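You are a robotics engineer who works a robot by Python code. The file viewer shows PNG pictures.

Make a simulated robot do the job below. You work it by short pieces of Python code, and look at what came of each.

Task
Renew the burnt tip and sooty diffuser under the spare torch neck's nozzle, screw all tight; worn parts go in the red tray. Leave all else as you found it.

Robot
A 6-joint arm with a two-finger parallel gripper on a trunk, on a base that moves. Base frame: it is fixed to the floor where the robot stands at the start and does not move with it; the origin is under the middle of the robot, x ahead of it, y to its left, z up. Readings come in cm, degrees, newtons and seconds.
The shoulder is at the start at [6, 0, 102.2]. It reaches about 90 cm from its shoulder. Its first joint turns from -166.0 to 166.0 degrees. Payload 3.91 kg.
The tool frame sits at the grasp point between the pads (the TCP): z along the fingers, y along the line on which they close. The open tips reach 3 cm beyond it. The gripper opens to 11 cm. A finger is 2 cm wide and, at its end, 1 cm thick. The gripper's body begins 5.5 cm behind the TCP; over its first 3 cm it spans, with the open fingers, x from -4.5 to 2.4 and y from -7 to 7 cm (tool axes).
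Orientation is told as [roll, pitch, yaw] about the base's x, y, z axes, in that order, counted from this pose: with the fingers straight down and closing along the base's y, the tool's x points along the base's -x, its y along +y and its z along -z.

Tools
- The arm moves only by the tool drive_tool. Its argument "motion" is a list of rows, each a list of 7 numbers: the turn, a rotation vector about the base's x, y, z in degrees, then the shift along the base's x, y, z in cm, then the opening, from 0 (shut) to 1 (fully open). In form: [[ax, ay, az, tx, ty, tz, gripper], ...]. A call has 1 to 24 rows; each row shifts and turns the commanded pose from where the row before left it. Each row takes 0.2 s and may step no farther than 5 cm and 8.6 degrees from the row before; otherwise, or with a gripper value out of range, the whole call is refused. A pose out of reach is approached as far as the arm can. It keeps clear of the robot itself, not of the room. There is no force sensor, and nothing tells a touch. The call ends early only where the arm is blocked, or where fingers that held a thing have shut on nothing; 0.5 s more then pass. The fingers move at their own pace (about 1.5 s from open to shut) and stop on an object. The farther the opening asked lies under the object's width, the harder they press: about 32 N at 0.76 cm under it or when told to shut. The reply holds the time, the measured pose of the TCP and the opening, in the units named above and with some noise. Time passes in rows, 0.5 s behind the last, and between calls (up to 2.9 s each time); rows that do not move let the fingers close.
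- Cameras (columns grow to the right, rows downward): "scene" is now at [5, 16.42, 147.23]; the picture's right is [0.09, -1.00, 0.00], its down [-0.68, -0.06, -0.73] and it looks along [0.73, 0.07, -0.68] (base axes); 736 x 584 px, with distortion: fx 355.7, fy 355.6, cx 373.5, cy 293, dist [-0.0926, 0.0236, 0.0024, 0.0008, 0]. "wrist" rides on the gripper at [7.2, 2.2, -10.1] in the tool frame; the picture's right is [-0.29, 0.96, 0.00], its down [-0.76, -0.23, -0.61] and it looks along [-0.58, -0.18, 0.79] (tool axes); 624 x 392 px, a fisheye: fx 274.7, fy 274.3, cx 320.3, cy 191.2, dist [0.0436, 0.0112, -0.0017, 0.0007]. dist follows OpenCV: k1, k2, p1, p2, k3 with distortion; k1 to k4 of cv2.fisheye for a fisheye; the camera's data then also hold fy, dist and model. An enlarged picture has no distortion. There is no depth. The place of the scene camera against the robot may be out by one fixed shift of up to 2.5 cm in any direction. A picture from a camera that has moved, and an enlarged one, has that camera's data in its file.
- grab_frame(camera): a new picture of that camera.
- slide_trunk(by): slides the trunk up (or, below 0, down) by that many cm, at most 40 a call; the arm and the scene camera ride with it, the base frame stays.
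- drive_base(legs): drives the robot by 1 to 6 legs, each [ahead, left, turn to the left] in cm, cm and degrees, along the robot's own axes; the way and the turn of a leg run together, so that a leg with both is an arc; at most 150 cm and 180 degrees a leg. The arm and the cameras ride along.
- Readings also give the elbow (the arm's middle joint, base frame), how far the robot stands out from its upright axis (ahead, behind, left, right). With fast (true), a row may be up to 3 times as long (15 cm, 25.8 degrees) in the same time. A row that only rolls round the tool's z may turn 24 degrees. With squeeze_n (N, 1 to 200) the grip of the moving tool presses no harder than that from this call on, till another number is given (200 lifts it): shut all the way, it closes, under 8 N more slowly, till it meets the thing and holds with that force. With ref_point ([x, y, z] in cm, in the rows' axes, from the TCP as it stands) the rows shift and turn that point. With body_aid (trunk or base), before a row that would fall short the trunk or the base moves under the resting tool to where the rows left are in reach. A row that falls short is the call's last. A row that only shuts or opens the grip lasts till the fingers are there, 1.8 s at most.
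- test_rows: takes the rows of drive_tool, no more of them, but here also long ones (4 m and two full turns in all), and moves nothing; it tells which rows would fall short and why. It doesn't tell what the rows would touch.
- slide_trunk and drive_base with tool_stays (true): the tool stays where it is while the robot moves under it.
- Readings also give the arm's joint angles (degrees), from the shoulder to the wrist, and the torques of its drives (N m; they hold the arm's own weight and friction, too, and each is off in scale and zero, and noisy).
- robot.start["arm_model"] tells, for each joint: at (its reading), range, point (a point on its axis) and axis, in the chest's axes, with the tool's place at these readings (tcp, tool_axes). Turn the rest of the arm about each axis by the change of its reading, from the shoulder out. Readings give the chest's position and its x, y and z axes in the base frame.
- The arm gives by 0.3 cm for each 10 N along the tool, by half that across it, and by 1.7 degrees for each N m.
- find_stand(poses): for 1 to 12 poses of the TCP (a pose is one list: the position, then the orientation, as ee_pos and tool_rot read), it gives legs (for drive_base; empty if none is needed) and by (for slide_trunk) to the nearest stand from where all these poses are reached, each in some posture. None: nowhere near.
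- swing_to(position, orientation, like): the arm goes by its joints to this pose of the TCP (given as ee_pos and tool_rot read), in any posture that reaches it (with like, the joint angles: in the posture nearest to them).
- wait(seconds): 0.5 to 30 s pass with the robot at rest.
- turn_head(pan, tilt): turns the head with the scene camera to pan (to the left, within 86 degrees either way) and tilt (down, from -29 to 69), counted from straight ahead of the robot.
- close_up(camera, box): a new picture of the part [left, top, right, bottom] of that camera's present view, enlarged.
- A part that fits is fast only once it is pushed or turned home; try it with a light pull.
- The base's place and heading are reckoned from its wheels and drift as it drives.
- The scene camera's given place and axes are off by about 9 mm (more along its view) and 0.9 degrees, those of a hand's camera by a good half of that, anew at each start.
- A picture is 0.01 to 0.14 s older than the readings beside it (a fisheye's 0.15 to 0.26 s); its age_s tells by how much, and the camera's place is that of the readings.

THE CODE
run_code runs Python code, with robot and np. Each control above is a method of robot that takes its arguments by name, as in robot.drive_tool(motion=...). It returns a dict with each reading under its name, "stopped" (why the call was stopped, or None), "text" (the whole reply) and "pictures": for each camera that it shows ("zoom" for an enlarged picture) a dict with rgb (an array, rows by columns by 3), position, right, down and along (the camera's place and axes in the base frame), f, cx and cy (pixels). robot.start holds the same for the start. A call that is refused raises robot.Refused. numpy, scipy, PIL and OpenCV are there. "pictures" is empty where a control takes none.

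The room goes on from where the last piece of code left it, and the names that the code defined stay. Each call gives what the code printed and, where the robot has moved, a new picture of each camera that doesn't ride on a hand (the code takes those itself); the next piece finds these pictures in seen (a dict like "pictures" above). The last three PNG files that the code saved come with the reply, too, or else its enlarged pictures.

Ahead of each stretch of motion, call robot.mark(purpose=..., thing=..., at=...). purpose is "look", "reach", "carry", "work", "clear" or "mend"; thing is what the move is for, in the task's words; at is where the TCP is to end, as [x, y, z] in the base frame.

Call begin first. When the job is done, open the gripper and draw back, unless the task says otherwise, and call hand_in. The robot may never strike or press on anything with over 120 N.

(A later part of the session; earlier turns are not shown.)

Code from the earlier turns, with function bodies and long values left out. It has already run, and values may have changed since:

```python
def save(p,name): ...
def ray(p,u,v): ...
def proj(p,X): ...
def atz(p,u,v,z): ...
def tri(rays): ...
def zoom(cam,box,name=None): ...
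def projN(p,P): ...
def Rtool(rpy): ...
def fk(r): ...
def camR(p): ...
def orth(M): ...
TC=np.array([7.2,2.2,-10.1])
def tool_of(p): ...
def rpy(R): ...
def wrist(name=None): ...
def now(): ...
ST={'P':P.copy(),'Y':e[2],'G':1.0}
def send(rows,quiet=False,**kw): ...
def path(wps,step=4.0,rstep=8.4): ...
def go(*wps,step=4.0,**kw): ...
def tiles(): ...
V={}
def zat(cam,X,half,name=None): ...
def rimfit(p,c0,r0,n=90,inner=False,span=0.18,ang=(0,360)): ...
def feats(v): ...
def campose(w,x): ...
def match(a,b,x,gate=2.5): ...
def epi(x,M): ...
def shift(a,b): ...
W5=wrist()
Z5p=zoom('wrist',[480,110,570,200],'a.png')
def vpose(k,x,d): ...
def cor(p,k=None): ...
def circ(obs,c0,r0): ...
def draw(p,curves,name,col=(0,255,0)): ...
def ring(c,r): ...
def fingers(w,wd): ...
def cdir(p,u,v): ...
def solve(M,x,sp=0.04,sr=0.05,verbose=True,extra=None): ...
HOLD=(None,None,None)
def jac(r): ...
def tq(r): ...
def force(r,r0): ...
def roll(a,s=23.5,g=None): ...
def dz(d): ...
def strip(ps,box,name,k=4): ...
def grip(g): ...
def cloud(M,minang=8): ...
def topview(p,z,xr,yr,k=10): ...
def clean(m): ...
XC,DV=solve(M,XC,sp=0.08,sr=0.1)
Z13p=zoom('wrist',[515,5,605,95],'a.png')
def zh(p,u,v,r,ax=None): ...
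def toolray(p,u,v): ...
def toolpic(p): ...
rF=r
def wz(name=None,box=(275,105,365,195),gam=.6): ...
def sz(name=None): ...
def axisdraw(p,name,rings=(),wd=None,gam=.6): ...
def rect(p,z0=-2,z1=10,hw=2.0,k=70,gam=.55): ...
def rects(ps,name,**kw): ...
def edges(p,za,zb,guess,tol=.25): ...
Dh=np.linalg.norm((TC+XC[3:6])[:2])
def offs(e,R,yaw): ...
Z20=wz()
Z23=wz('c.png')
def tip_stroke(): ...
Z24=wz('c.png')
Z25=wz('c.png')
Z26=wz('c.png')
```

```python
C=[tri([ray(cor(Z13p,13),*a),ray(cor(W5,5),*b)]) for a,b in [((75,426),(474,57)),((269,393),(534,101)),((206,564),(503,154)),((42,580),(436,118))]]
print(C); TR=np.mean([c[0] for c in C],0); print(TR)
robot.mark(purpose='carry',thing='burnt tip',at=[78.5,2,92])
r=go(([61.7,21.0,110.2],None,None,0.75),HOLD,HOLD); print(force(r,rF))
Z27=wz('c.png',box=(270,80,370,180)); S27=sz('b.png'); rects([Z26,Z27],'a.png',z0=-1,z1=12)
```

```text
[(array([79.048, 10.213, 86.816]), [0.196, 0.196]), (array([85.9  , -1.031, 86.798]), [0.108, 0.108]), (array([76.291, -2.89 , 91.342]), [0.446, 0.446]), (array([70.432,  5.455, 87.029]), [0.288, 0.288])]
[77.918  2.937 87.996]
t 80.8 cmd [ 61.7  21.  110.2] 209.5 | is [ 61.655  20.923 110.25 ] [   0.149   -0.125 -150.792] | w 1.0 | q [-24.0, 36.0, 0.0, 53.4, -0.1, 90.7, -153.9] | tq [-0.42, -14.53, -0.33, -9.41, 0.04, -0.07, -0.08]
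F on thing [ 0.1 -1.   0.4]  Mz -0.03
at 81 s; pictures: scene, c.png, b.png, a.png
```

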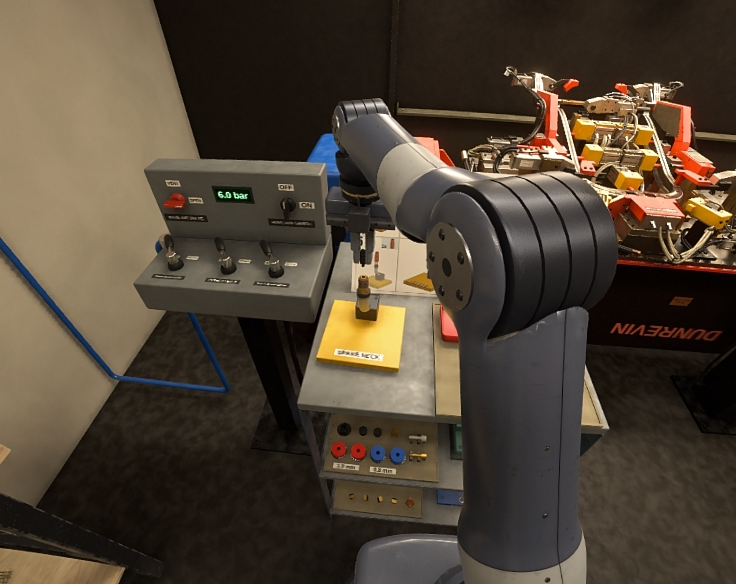

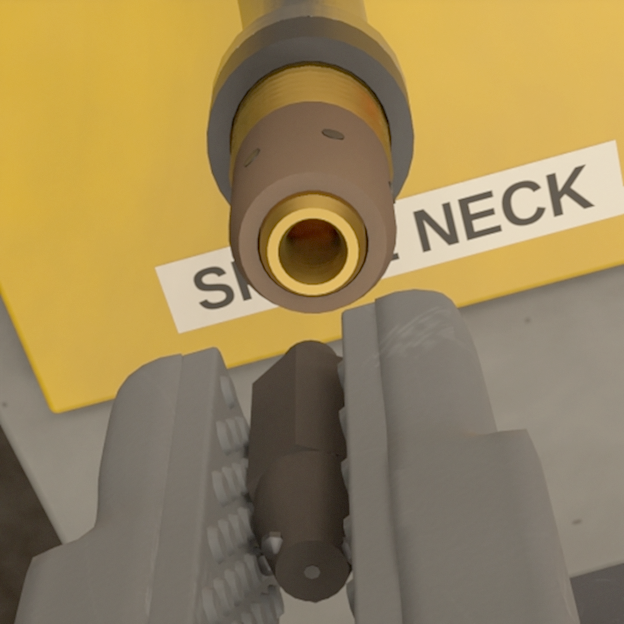

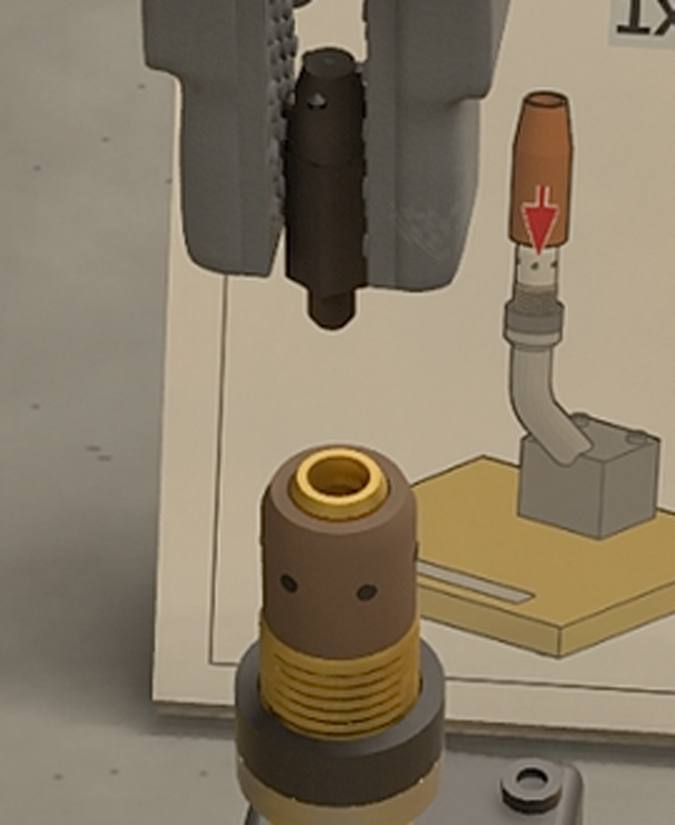

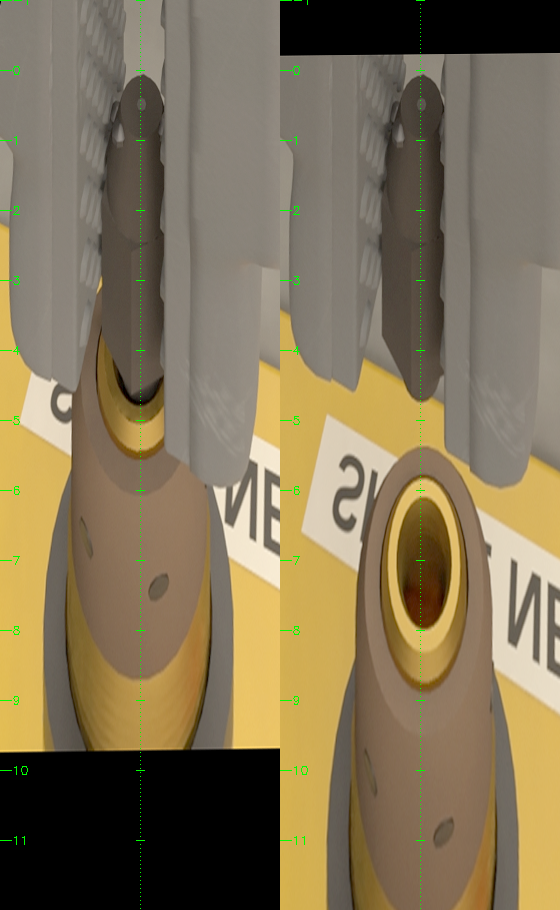

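```python
C=np.array([atz(cor(Z13p,13),*a,88.9) for a in [(75,426),(270,392),(208,565),(40,582)]]); print(C,C.mean(0))
TR=C.mean(0); eB=np.array([0.52,-0.854,0])
T1=TR-2.0*eB; T1[2]=91.7
robot.mark(purpose='carry',thing='burnt tip',at=[float(v) for v in T1])
r=go(([64.5,17.5,110.2],204,None),([T1[0]-1.2,T1[1]+1.4,99],182,None),([T1[0],T1[1],95],180,None),HOLD,HOLD); rA=r
W28=wrist('a.png'); V[28]=dict(w=W28,t=tiles())
Z28p=zat('wrist',[83.5,-9.8,88.5],45,'b.png')
```

```text
[[78.295 10.862 88.9  ]
 [84.857  0.322 88.9  ]
 [76.636 -5.591 88.9  ]
 [69.921  6.255 88.9  ]] [77.427  2.962 88.9  ]
t 83.8 cmd [76.387  4.67  95.   ] 180.0 | is [76.186  4.538 95.203] [  -0.083    0.162 -179.946] | w 1.0 | q [0.3, 41.8, 0.0, 70.8, 0.1, 67.2, -149.0] | tq [-0.42, -14.84, -0.47, -8.19, -0.02, -0.17, -0.06]
Traceback (most recent call last):
  File "code47", line 8, in <module>
    Z28p=zat('wrist',[83.5,-9.8,88.5],45,'b.png')
  File "code11", line 7, in zat
    return zoom(cam,[u-half,v-hv,u+half,v+hv],name)
  File "code4", line 3, in zoom
    p=robot.close_up(camera=cam,box=[int(round(b)) for b in box])['pictures']['zoom']
      ~~~~~~~~~~~~~~^^^^^^^^^^^^^^^^^^^^^^^^^^^^^^^^^^^^^^^^^^^^^
Refused: -71 is not a number from 0 to 392
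at 84 s; pictures: scene, a.png
```

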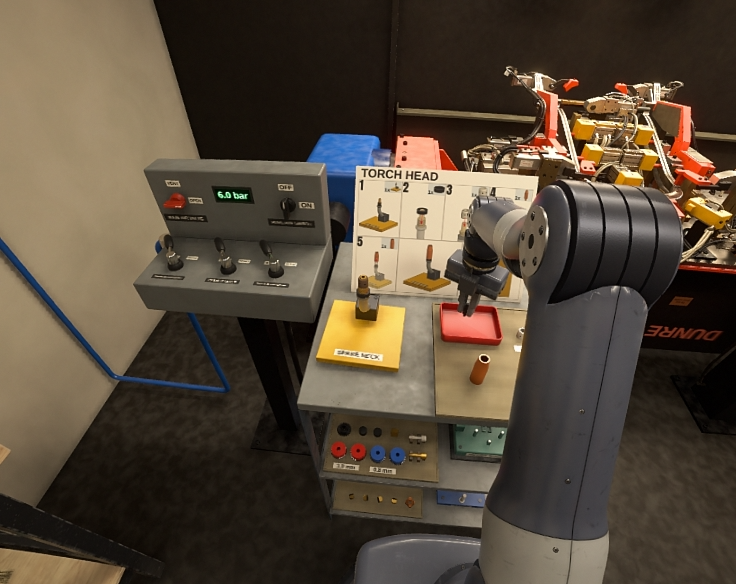

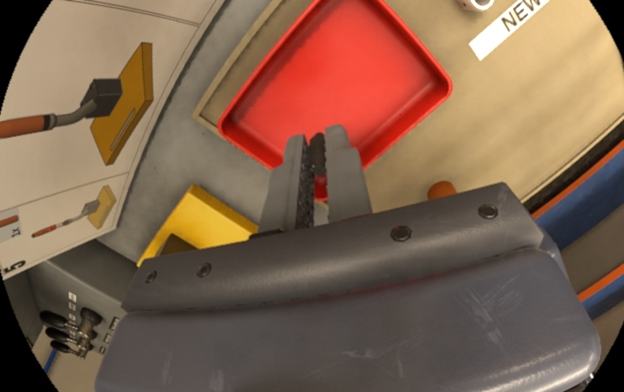

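```python
r=go(([T1[0],T1[1],91.3],None,None,1.3)); print(force(r,rA))
robot.mark(purpose='clear',thing='burnt tip',at=[float(T1[0]),float(T1[1]),97])
r=send(grip(0.3)+grip(0.3),quiet=True)
r=go(([T1[0]-.3,T1[1]+.3,97],None,None,3),quiet=True); wrist('c.png')
robot.mark(purpose='reach',thing='sooty diffuser',at=[61.7,21,104.35])
r=go(([71,10.5,106.5],None,None),([64.5,18,110],None,None),([61.72,20.98,108.6],None,None),([61.72,20.98,104.35],None,None,1.5),HOLD,HOLD); rF=r
Z29=wz(box=(270,100,370,200)); S29=sz('b.png'); rects([Z29],'a.png',z0=-1)
def ringoff(p,za,yaw,c=0):
    e=edges(p,za,za+.6,[c-1.37,c+1.37],.25); o=offs([q+0.013 for q in e],1.351,yaw); print(e,o); return o
o=ringoff(Z29,5.6,180)
```

```text
t 84.7 cmd [76.387  4.67  91.3  ] 180.0 | is [76.439  4.624 91.639] [  -0.207    0.075 -179.903] | w 1.0 | q [0.4, 44.8, 0.0, 72.4, 0.1, 62.6, -149.1] | tq [0.23, -13.68, -0.43, -7.17, -0.02, -0.3, -0.13]
F on thing [ 0.6 -1.  -2.8]  Mz 0.07
t 89.8 cmd [ 61.72  20.98 104.35] 180.0 | is [ 61.574  20.89  104.394] [   0.098    0.101 -179.899] | w 3.31 | q [-23.9, 37.4, 0.0, 61.2, 0.0, 81.3, -124.8] | tq [-0.42, -14.43, -0.34, -9.27, 0.05, -0.13, -0.09]
[-1.4, 1.355] {'lat': np.float64(-0.009), 'far': np.float64(-0.011), 'world': array([0.013, 0.006])}
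at 90 s; pictures: scene, c.png, b.png, a.png
```

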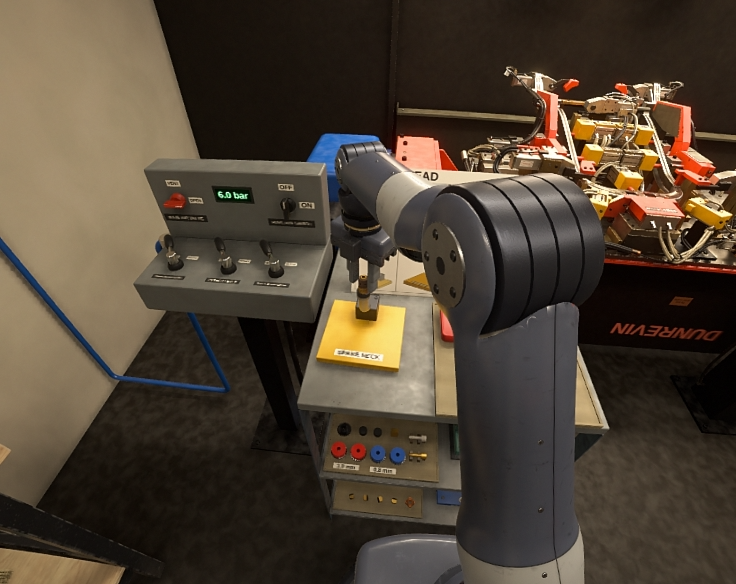

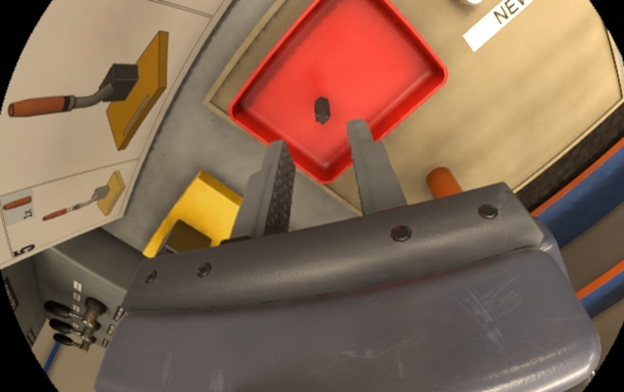

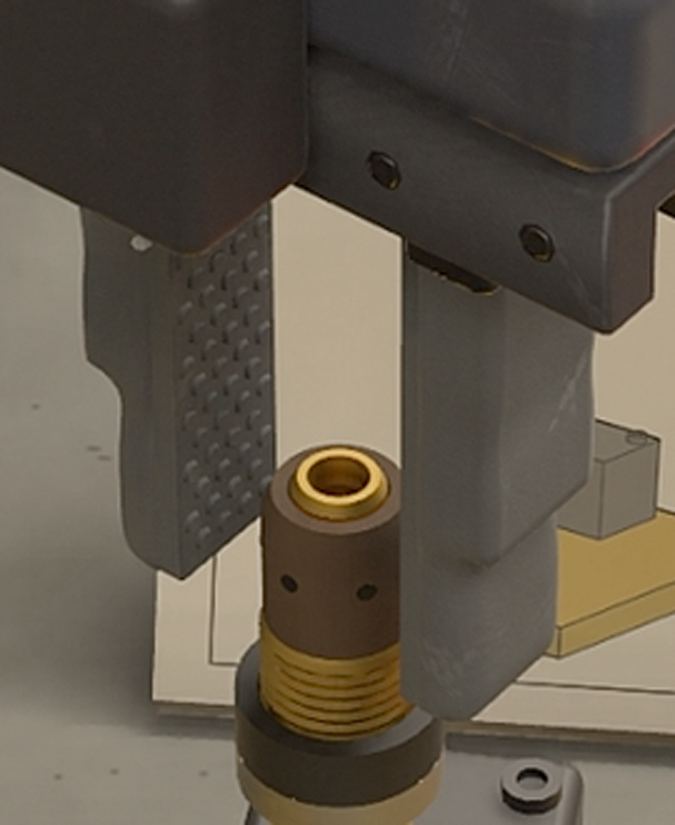

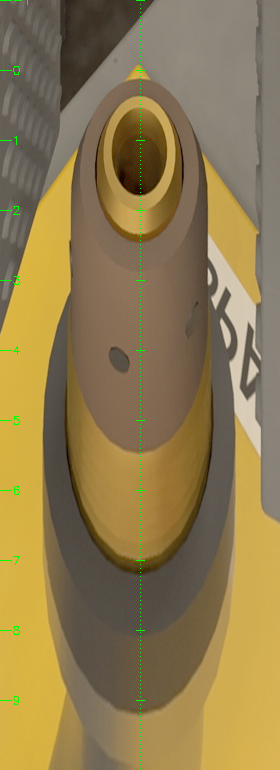

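```python
r=send(grip(0)+grip(0),squeeze_n=18); print(force(r,rF))
Z30=wz(box=(270,100,370,200))
robot.mark(purpose='work',thing='sooty diffuser',at=[61.7,21,108.5])
r=send(dz(0.15)*2+dz(0)); print(force(r,rF))
Z31=wz(box=(270,100,370,200)); S31=sz('b.png'); rects([Z29,Z30,Z31],'a.png',z0=-1)
```

```text
t 91.2 cmd [ 61.72  20.98 104.35] 180.0 | is [ 61.545  20.892 104.484] [   0.272    0.048 -179.917] | w 1.84 | q [-23.9, 37.5, 0.0, 61.0, -0.1, 81.7, -124.8] | tq [-0.38, -14.02, -0.36, -9.57, -0.05, 0.02, -0.09]
F on thing [ 0.1 -0.1  0.1]  Mz -0.00
t 91.9 cmd [ 61.72  20.98 104.65] 180.0 | is [ 61.666  20.916 104.692] [  0.362   0.034 179.999] | w 1.84 | q [-23.9, 37.4, 0.0, 60.6, -0.1, 82.2, -124.8] | tq [-0.38, -14.33, -0.42, -8.96, -0.01, -0.14, -0.09]
F on thing [-0.  -0.2 -0.5]  Mz -0.00
at 92 s; pictures: scene, b.png, a.png
```

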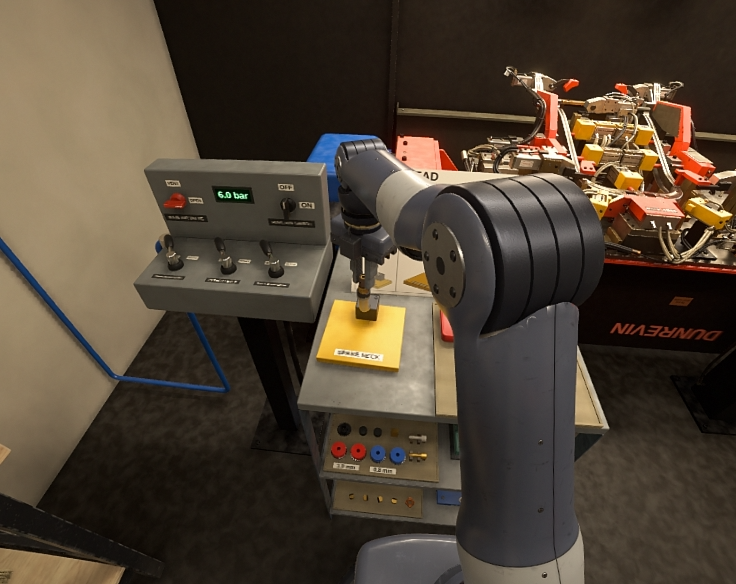

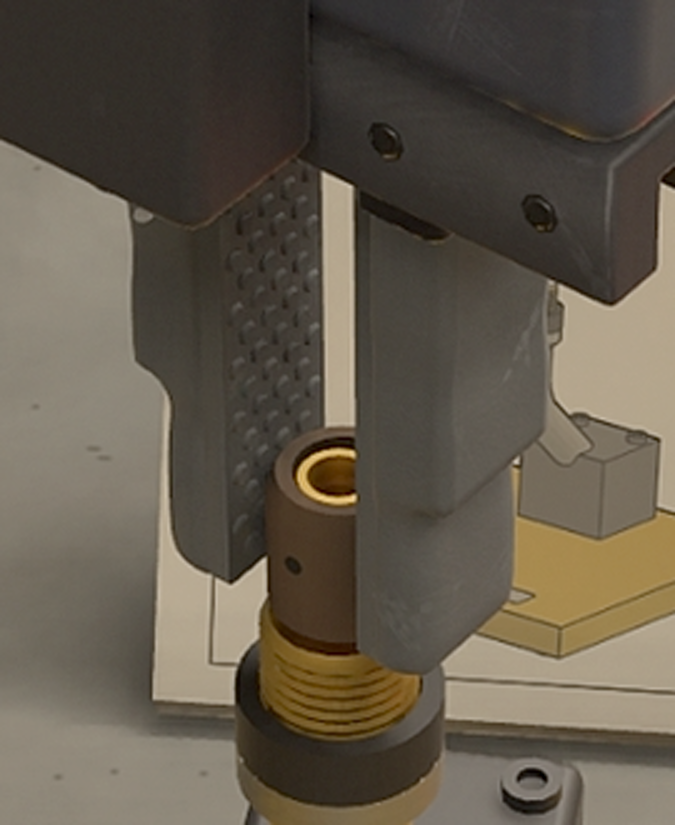

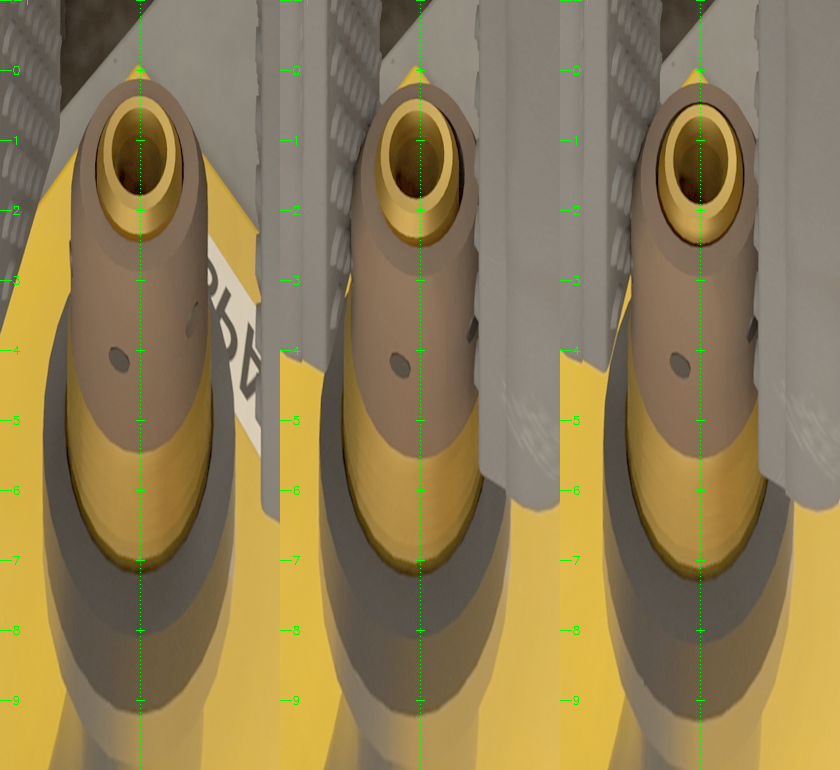

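```python
T2=TR+2.6*eB; T2[2]=90.7
robot.mark(purpose='carry',thing='sooty diffuser',at=[float(v) for v in T2])
r=go(([61.72,20.98,108.6],None,None,1.0),HOLD)
Z32=wz('c.png',box=(270,80,370,180)); S32=sz('b.png')
r=go(([64.5,17.5,108.8],None,None),([T2[0]-1.2,T2[1]+1.4,99],None,None),([T2[0],T2[1],94.5],None,None),([T2[0],T2[1],90.7],None,None,1.3))
wrist('a.png')
```

```text
t 93.1 cmd [ 61.72  20.98 108.6 ] 180.0 | is [ 61.797  20.955 108.669] [   0.279    0.163 -179.951] | w 1.84 | q [-23.8, 36.5, 0.0, 55.3, -0.2, 88.5, -124.8] | tq [-0.7, -14.12, -0.51, -9.2, 0.1, -0.19, -0.07]
t 96.2 cmd [78.779  0.742 90.7  ] 180.0 | is [78.955  0.517 90.776] [   0.291    0.105 -179.909] | w 1.84 | q [5.5, 46.0, 0.0, 71.8, -0.2, 62.2, -154.1] | tq [-0.35, -14.85, -0.45, -8.29, 0.03, -0.06, -0.07]
at 96 s; pictures: scene, c.png, b.png, a.png
```

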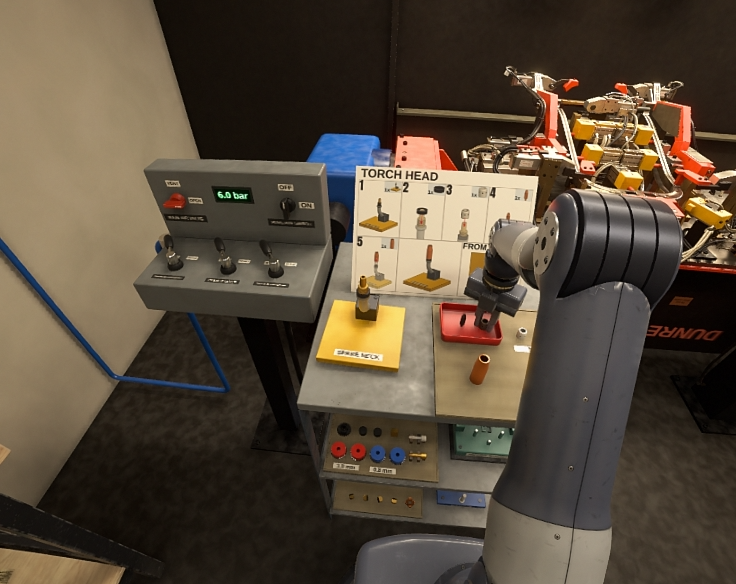

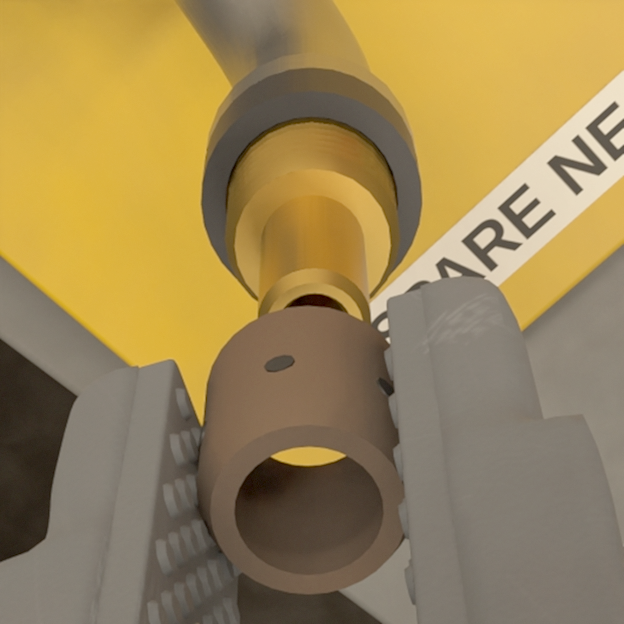

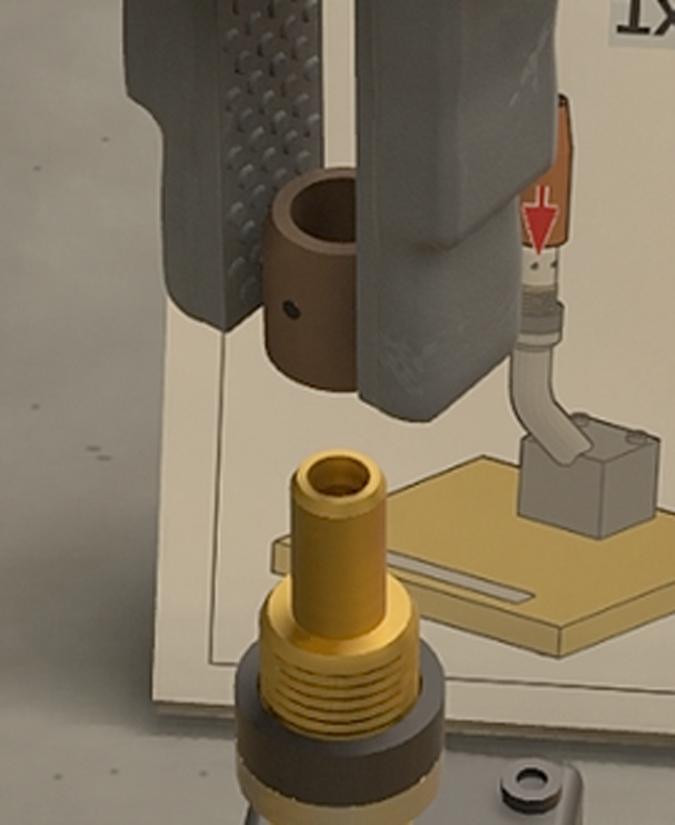

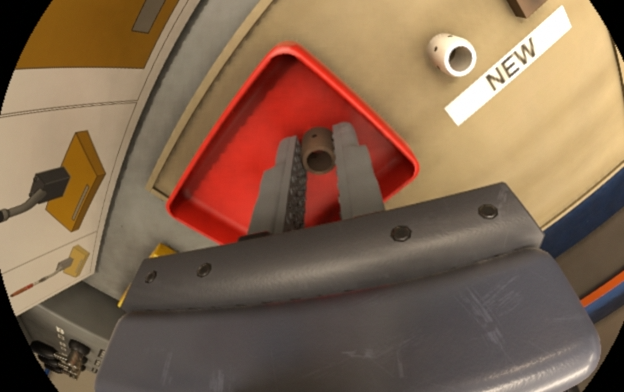

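```python
robot.mark(purpose='clear',thing='sooty diffuser',at=[float(T2[0]),float(T2[1]),95])
r=send(grip(0.29)+grip(0.29))
W33=wrist('b.png'); V[33]=dict(w=W33,t=tiles())
Z33=zoom('wrist',[410,10,500,100],'a.png')
print(atz(cor(W33),460,59,88.9),tri([ray(cor(W33),460,59),ray(cor(Z5p,5),294,311),ray(cor(Z13p,13),292,499)]))
```

```text
t 96.9 cmd [78.779  0.742 90.7  ] 180.0 | is [78.937  0.538 90.799] [   0.342    0.06  -179.906] | w 3.15 | q [5.5, 46.0, 0.0, 71.7, -0.3, 62.4, -154.0] | tq [-0.34, -15.14, -0.53, -7.96, 0.05, -0.13, -0.08]
[82.234 -7.214 88.9  ] (array([82.163, -7.322, 88.772]), [0.051, 0.057, 0.007])
at 97 s; pictures: scene, b.png, a.png
```

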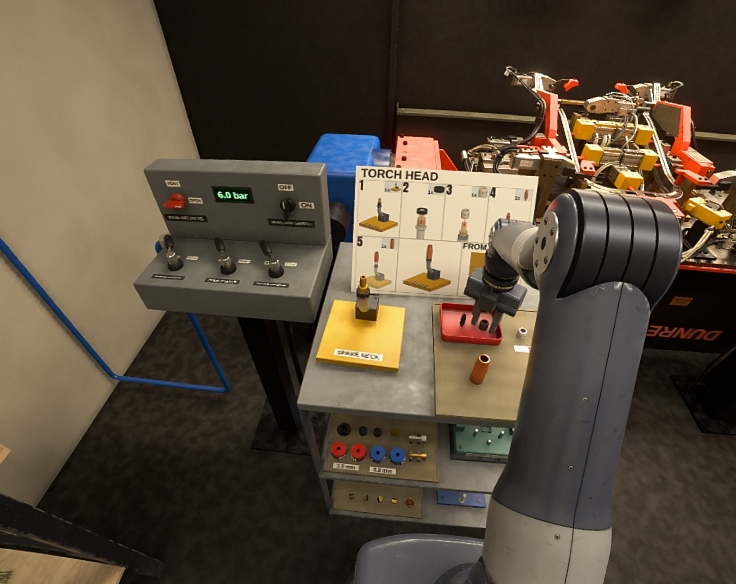

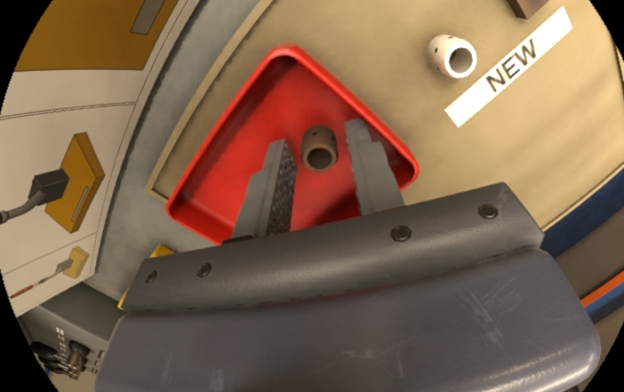

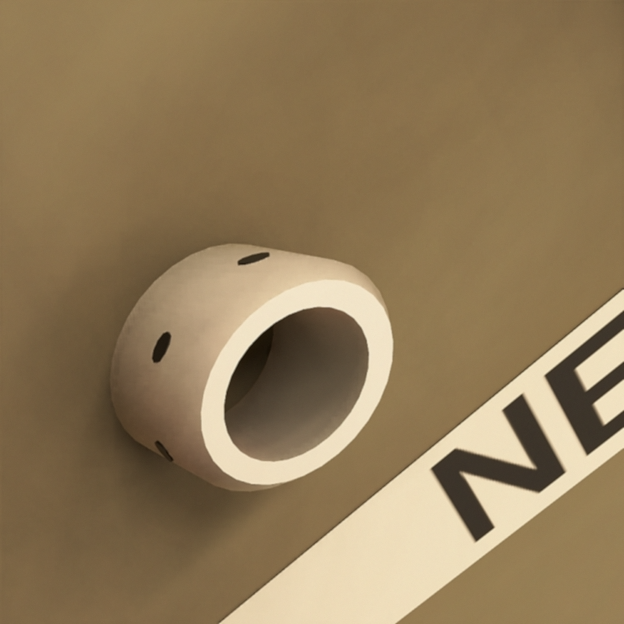

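```python
robot.mark(purpose='reach',thing='new diffuser',at=[82.2,-7.25,90.2])
r=go(([T2[0],T2[1],94.5],None,None),([80.6,-3.5,95.5],177,0.3),([82.15,-7.15,93.2],175,0.3),HOLD,HOLD); rF=r
W34=wrist('b.png'); V[34]=dict(w=W34,t=tiles())
Z34=wz(box=(270,80,370,180)); rects([Z29,Z32,Z34],'a.png',z0=-1)
u,v=proj(W34,[85.3,-12.6,89]); print(u,v)
Z34t=zoom('wrist',[u-45,max(v-45,0),u+45,max(v-45,0)+90],'c.png')
print(edges(Z29,2.2,2.8,[-.97,.97],.1),edges(Z34,5.2,5.9,[-.97,.97],.35))
```

```text
t 99.1 cmd [82.15 -7.15 93.2 ] 175.0 | is [82.126 -7.14  93.255] [  0.13    0.082 175.12 ] | w 3.15 | q [14.6, 44.2, 0.0, 70.1, -0.2, 65.7, -158.3] | tq [-0.56, -15.23, -0.53, -8.04, 0.02, -0.2, -0.05]
395.258699778313 61.741008122033264
[-1.01, 0.965] [-0.865, 1.07]
at 99 s; pictures: scene, b.png, a.png, c.png
```

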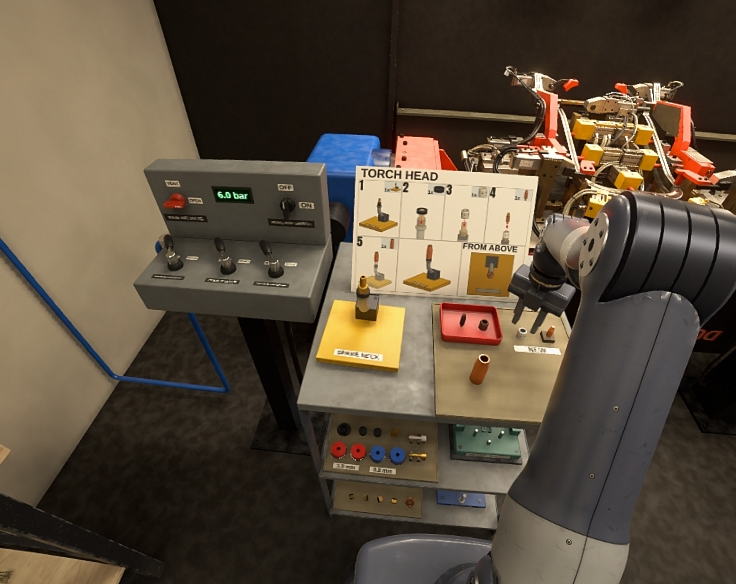

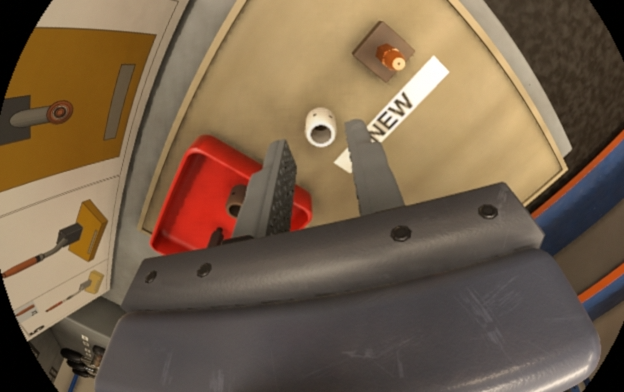

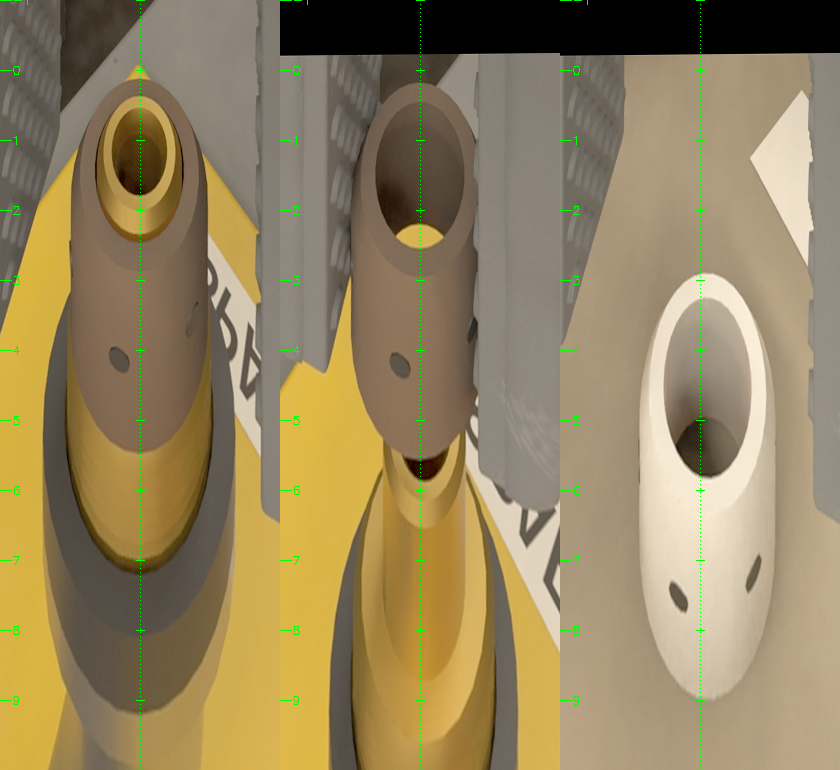

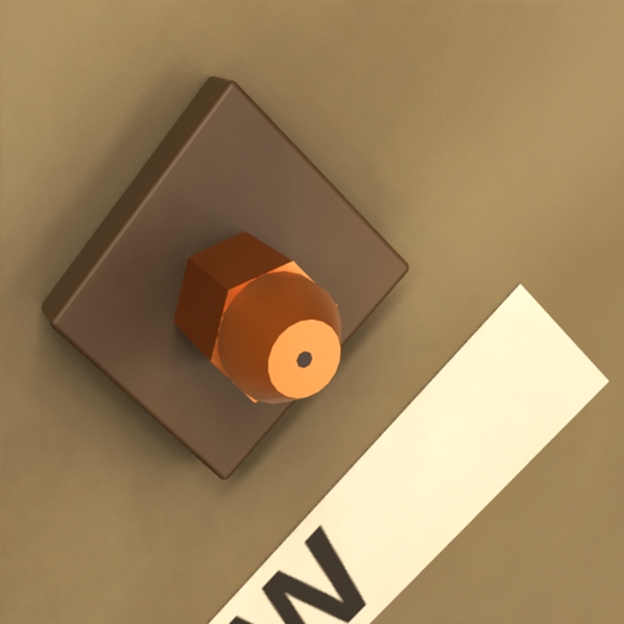

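```python
def l2w(lat,far,yaw):
    o=(TC+XC[3:6])[:2]; f=-o/Dh; l=np.array([f[1],-f[0]]); return Rtool([0,0,yaw])@np.r_[lat*l+far*f,0]
d=l2w(0.115,0.02,175); print(d)
P=ST['P']+d; P[2]=90.2
r=go((P,None,0.27,1.1),HOLD,HOLD); rF=r
Z35=wz(box=(270,100,370,200)); rects([Z29,Z32,Z35],'a.png',z0=-1)
print(edges(Z29,2.6,3.2,[-.97,.97],.1),edges(Z35,2.6,3.2,[-.97,.97],.2))
W35=wrist(); u,v=proj(W35,[85.3,-12.6,89.3]); Z35t=zoom('wrist',[u-45,max(v-45,0),u+45,max(v-45,0)+90],'c.png')
```

```text
[-0.061 -0.1    0.   ]
t 100.2 cmd [82.089 -7.25  90.2  ] 175.0 | is [82.225 -7.234 90.342] [  0.18    0.092 175.164] | w 3.15 | q [14.7, 46.7, 0.0, 71.7, -0.2, 61.6, -158.4] | tq [-0.45, -15.42, -0.54, -7.64, 0.04, -0.17, -0.09]
[-1.0, 0.96] [-0.93, 1.03]
at 100 s; pictures: scene, a.png, c.png
```

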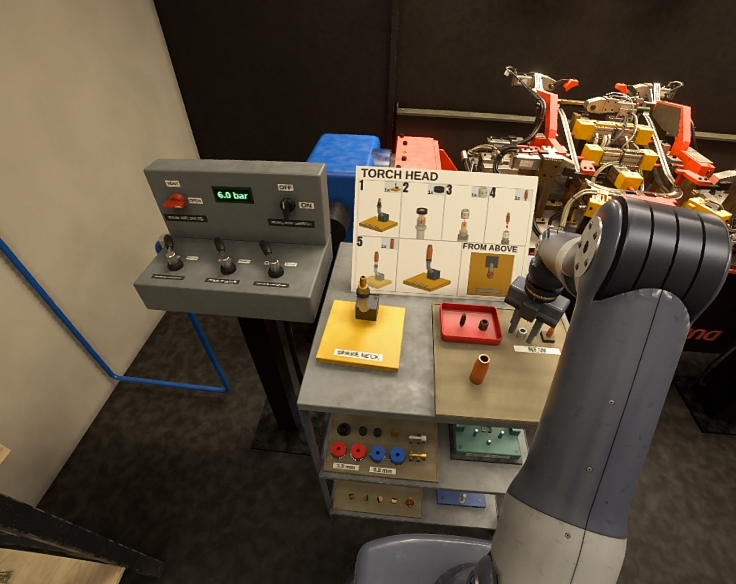

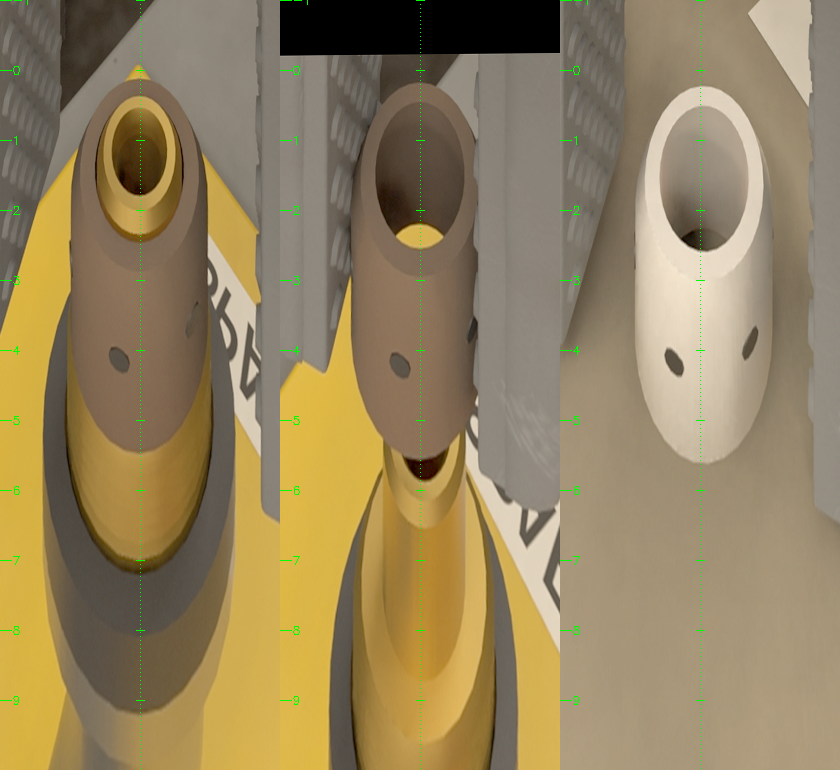

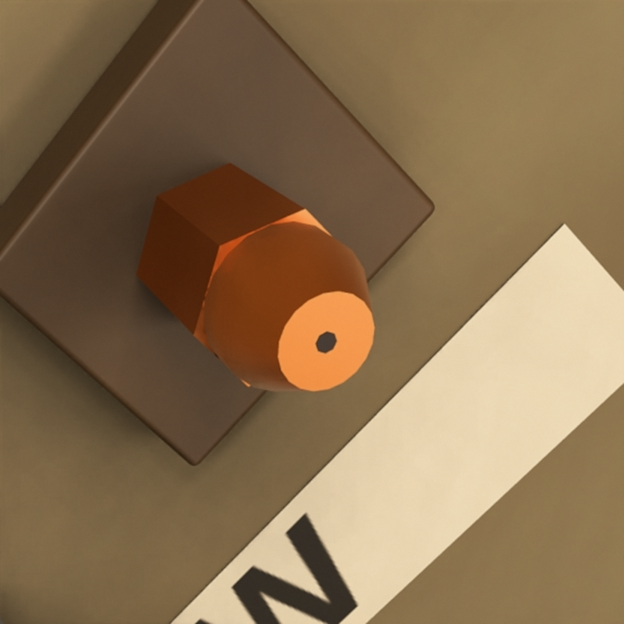

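```python
r=send(grip(0)+grip(0),squeeze_n=18); print(force(r,rF))
Z36=wz(box=(270,100,370,200))
robot.mark(purpose='carry',thing='new diffuser',at=[61.7,21,104.4])
P=ST['P'].copy()
r=go(([P[0],P[1],94],None,None,2),([78.5,-2,103],177,None),([66,15,109.5],180,None),([61.72,20.98,109],180,None),([61.72,20.98,107.3],180,None,1),HOLD,HOLD); rF=r
BX=(270,80,370,180)
Z37=wz(box=BX); S37=sz('b.png'); rects([Z32,Z36,Z37],'a.png',z0=-1,z1=12)
o=ringoff(Z37,8.6,180); print(edges(Z37,1.3,1.7,[-.63,.63],.1),edges(Z32,1.3,1.7,[-.63,.63],.1))
```

```text
t 101.4 cmd [82.089 -7.25  90.2  ] 175.0 | is [82.241 -7.217 90.389] [  0.147   0.123 175.153] | w 1.9 | q [14.7, 46.6, 0.0, 71.7, -0.1, 61.7, -158.4] | tq [-0.47, -14.96, -0.41, -7.9, -0.01, -0.08, -0.09]
F on thing [ 0.2  0.1 -0.3]  Mz -0.00
t 105.6 cmd [ 61.72  20.98 107.3 ] 180.0 | is [ 61.911  20.833 107.525] [  -0.022   -0.114 -179.755] | w 1.85 | q [-23.6, 36.6, 0.0, 57.0, 0.1, 86.3, -125.2] | tq [-0.19, -14.23, -0.49, -9.09, 0.11, -0.2, -0.13]
[-1.235, 1.475] {'lat': np.float64(0.13), 'far': np.float64(0.106), 'world': array([-0.138, -0.095])}
[-0.62, 0.635] [-0.64, 0.625]
at 106 s; pictures: scene, b.png, a.png
```

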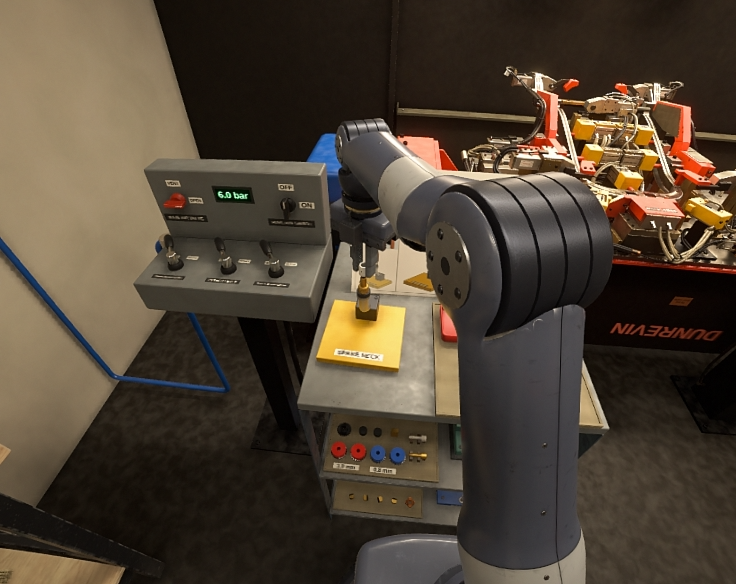

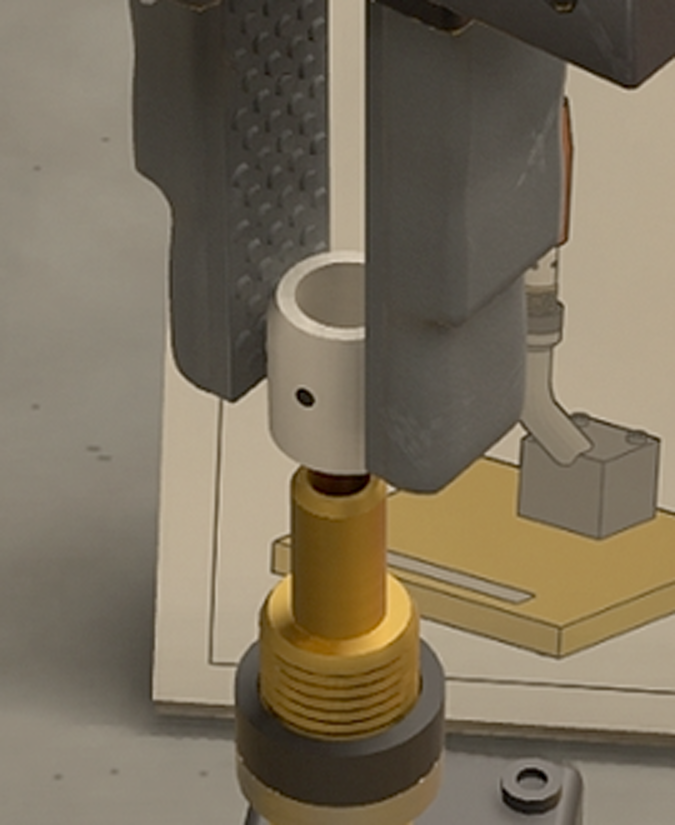

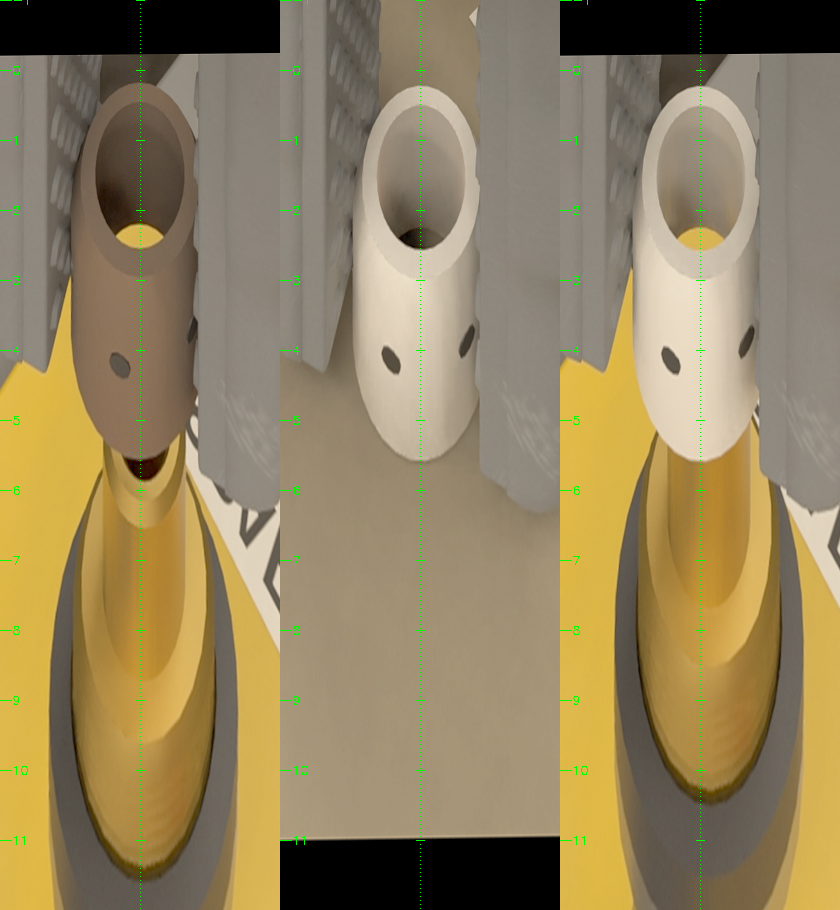

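```python
r=send([[0,0,0,-0.17,-0.06,-0.45,0]]+dz(0)*2); print(force(r,rF))
Z38=wz(box=BX); S38=sz('b.png'); rects([Z37,Z38],'a.png',z0=-1,z1=12)
o=ringoff(Z38,8.2,180); print(edges(Z38,5.9,6.4,[-.6,.6],.15))
```

```text
t 106.3 cmd [ 61.55  20.92 106.85] 180.0 | is [ 61.652  20.824 107.002] [   0.105   -0.127 -179.857] | w 1.85 | q [-23.9, 36.4, 0.0, 58.3, 0.1, 85.3, -125.0] | tq [-0.1, -13.72, -0.59, -9.78, 0.06, -0.11, -0.11]
F on thing [0.5 0.4 0.4]  Mz -0.02
[-1.5, 1.3] {'lat': np.float64(-0.082), 'far': np.float64(-0.122), 'world': array([0.14 , 0.044])}
[-0.705, 0.52]
at 106 s; pictures: scene, b.png, a.png
```

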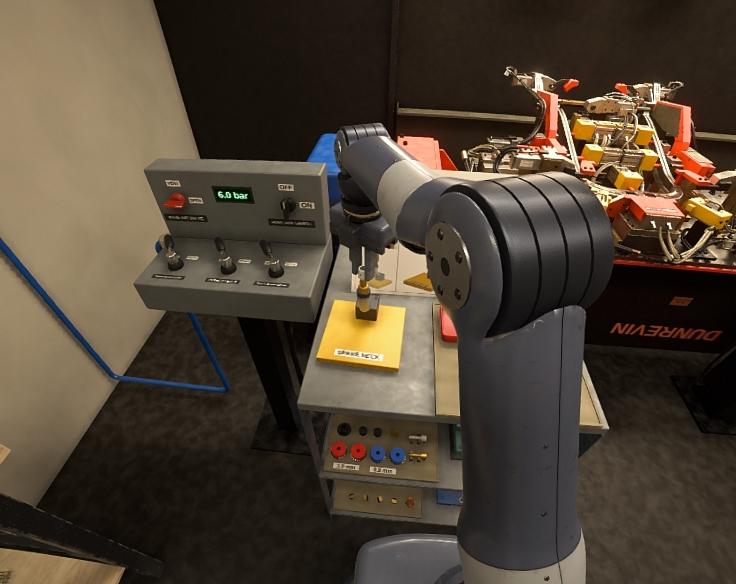

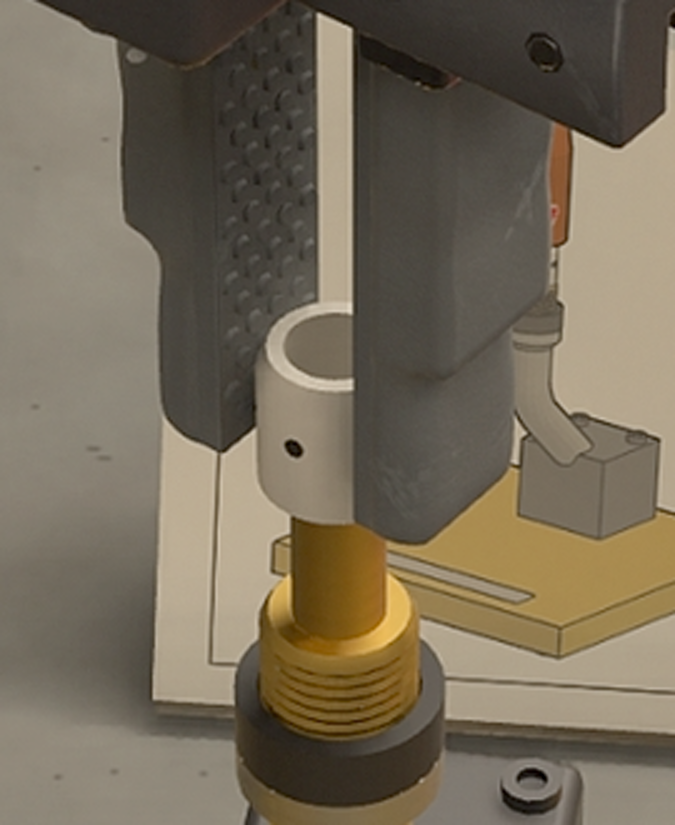

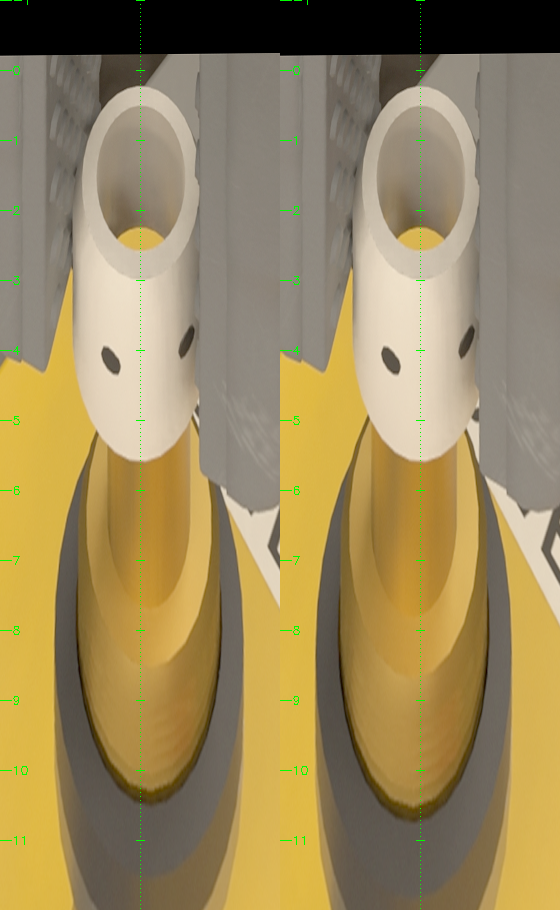

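```python
r=send([[0,0,0,0.11,0.035,-0.15,0]]+dz(-0.15)*2+dz(0)); print(force(r,rF))
Z39=wz(box=BX); S39=sz('b.png'); rects([Z38,Z39],'a.png',z0=-1,z1=12)
o=ringoff(Z39,7.8,180); print(edges(Z39,5.7,6.1,[-.6,.6],.15))
```

```text
t 107.2 cmd [ 61.66   20.955 106.4  ] 180.0 | is [ 61.649  20.975 106.602] [  -0.041   -0.083 -179.82 ] | w 1.85 | q [-23.8, 36.7, 0.0, 58.6, 0.1, 84.7, -125.1] | tq [-0.33, -13.74, -0.5, -9.5, 0.02, -0.14, -0.11]
F on thing [0.1 0.5 0. ]  Mz -0.02
[-1.36, 1.38] {'lat': np.float64(0.022), 'far': np.float64(0.027), 'world': array([-0.032, -0.014])}
[-0.575, 0.6]
at 107 s; pictures: scene, b.png, a.png
```

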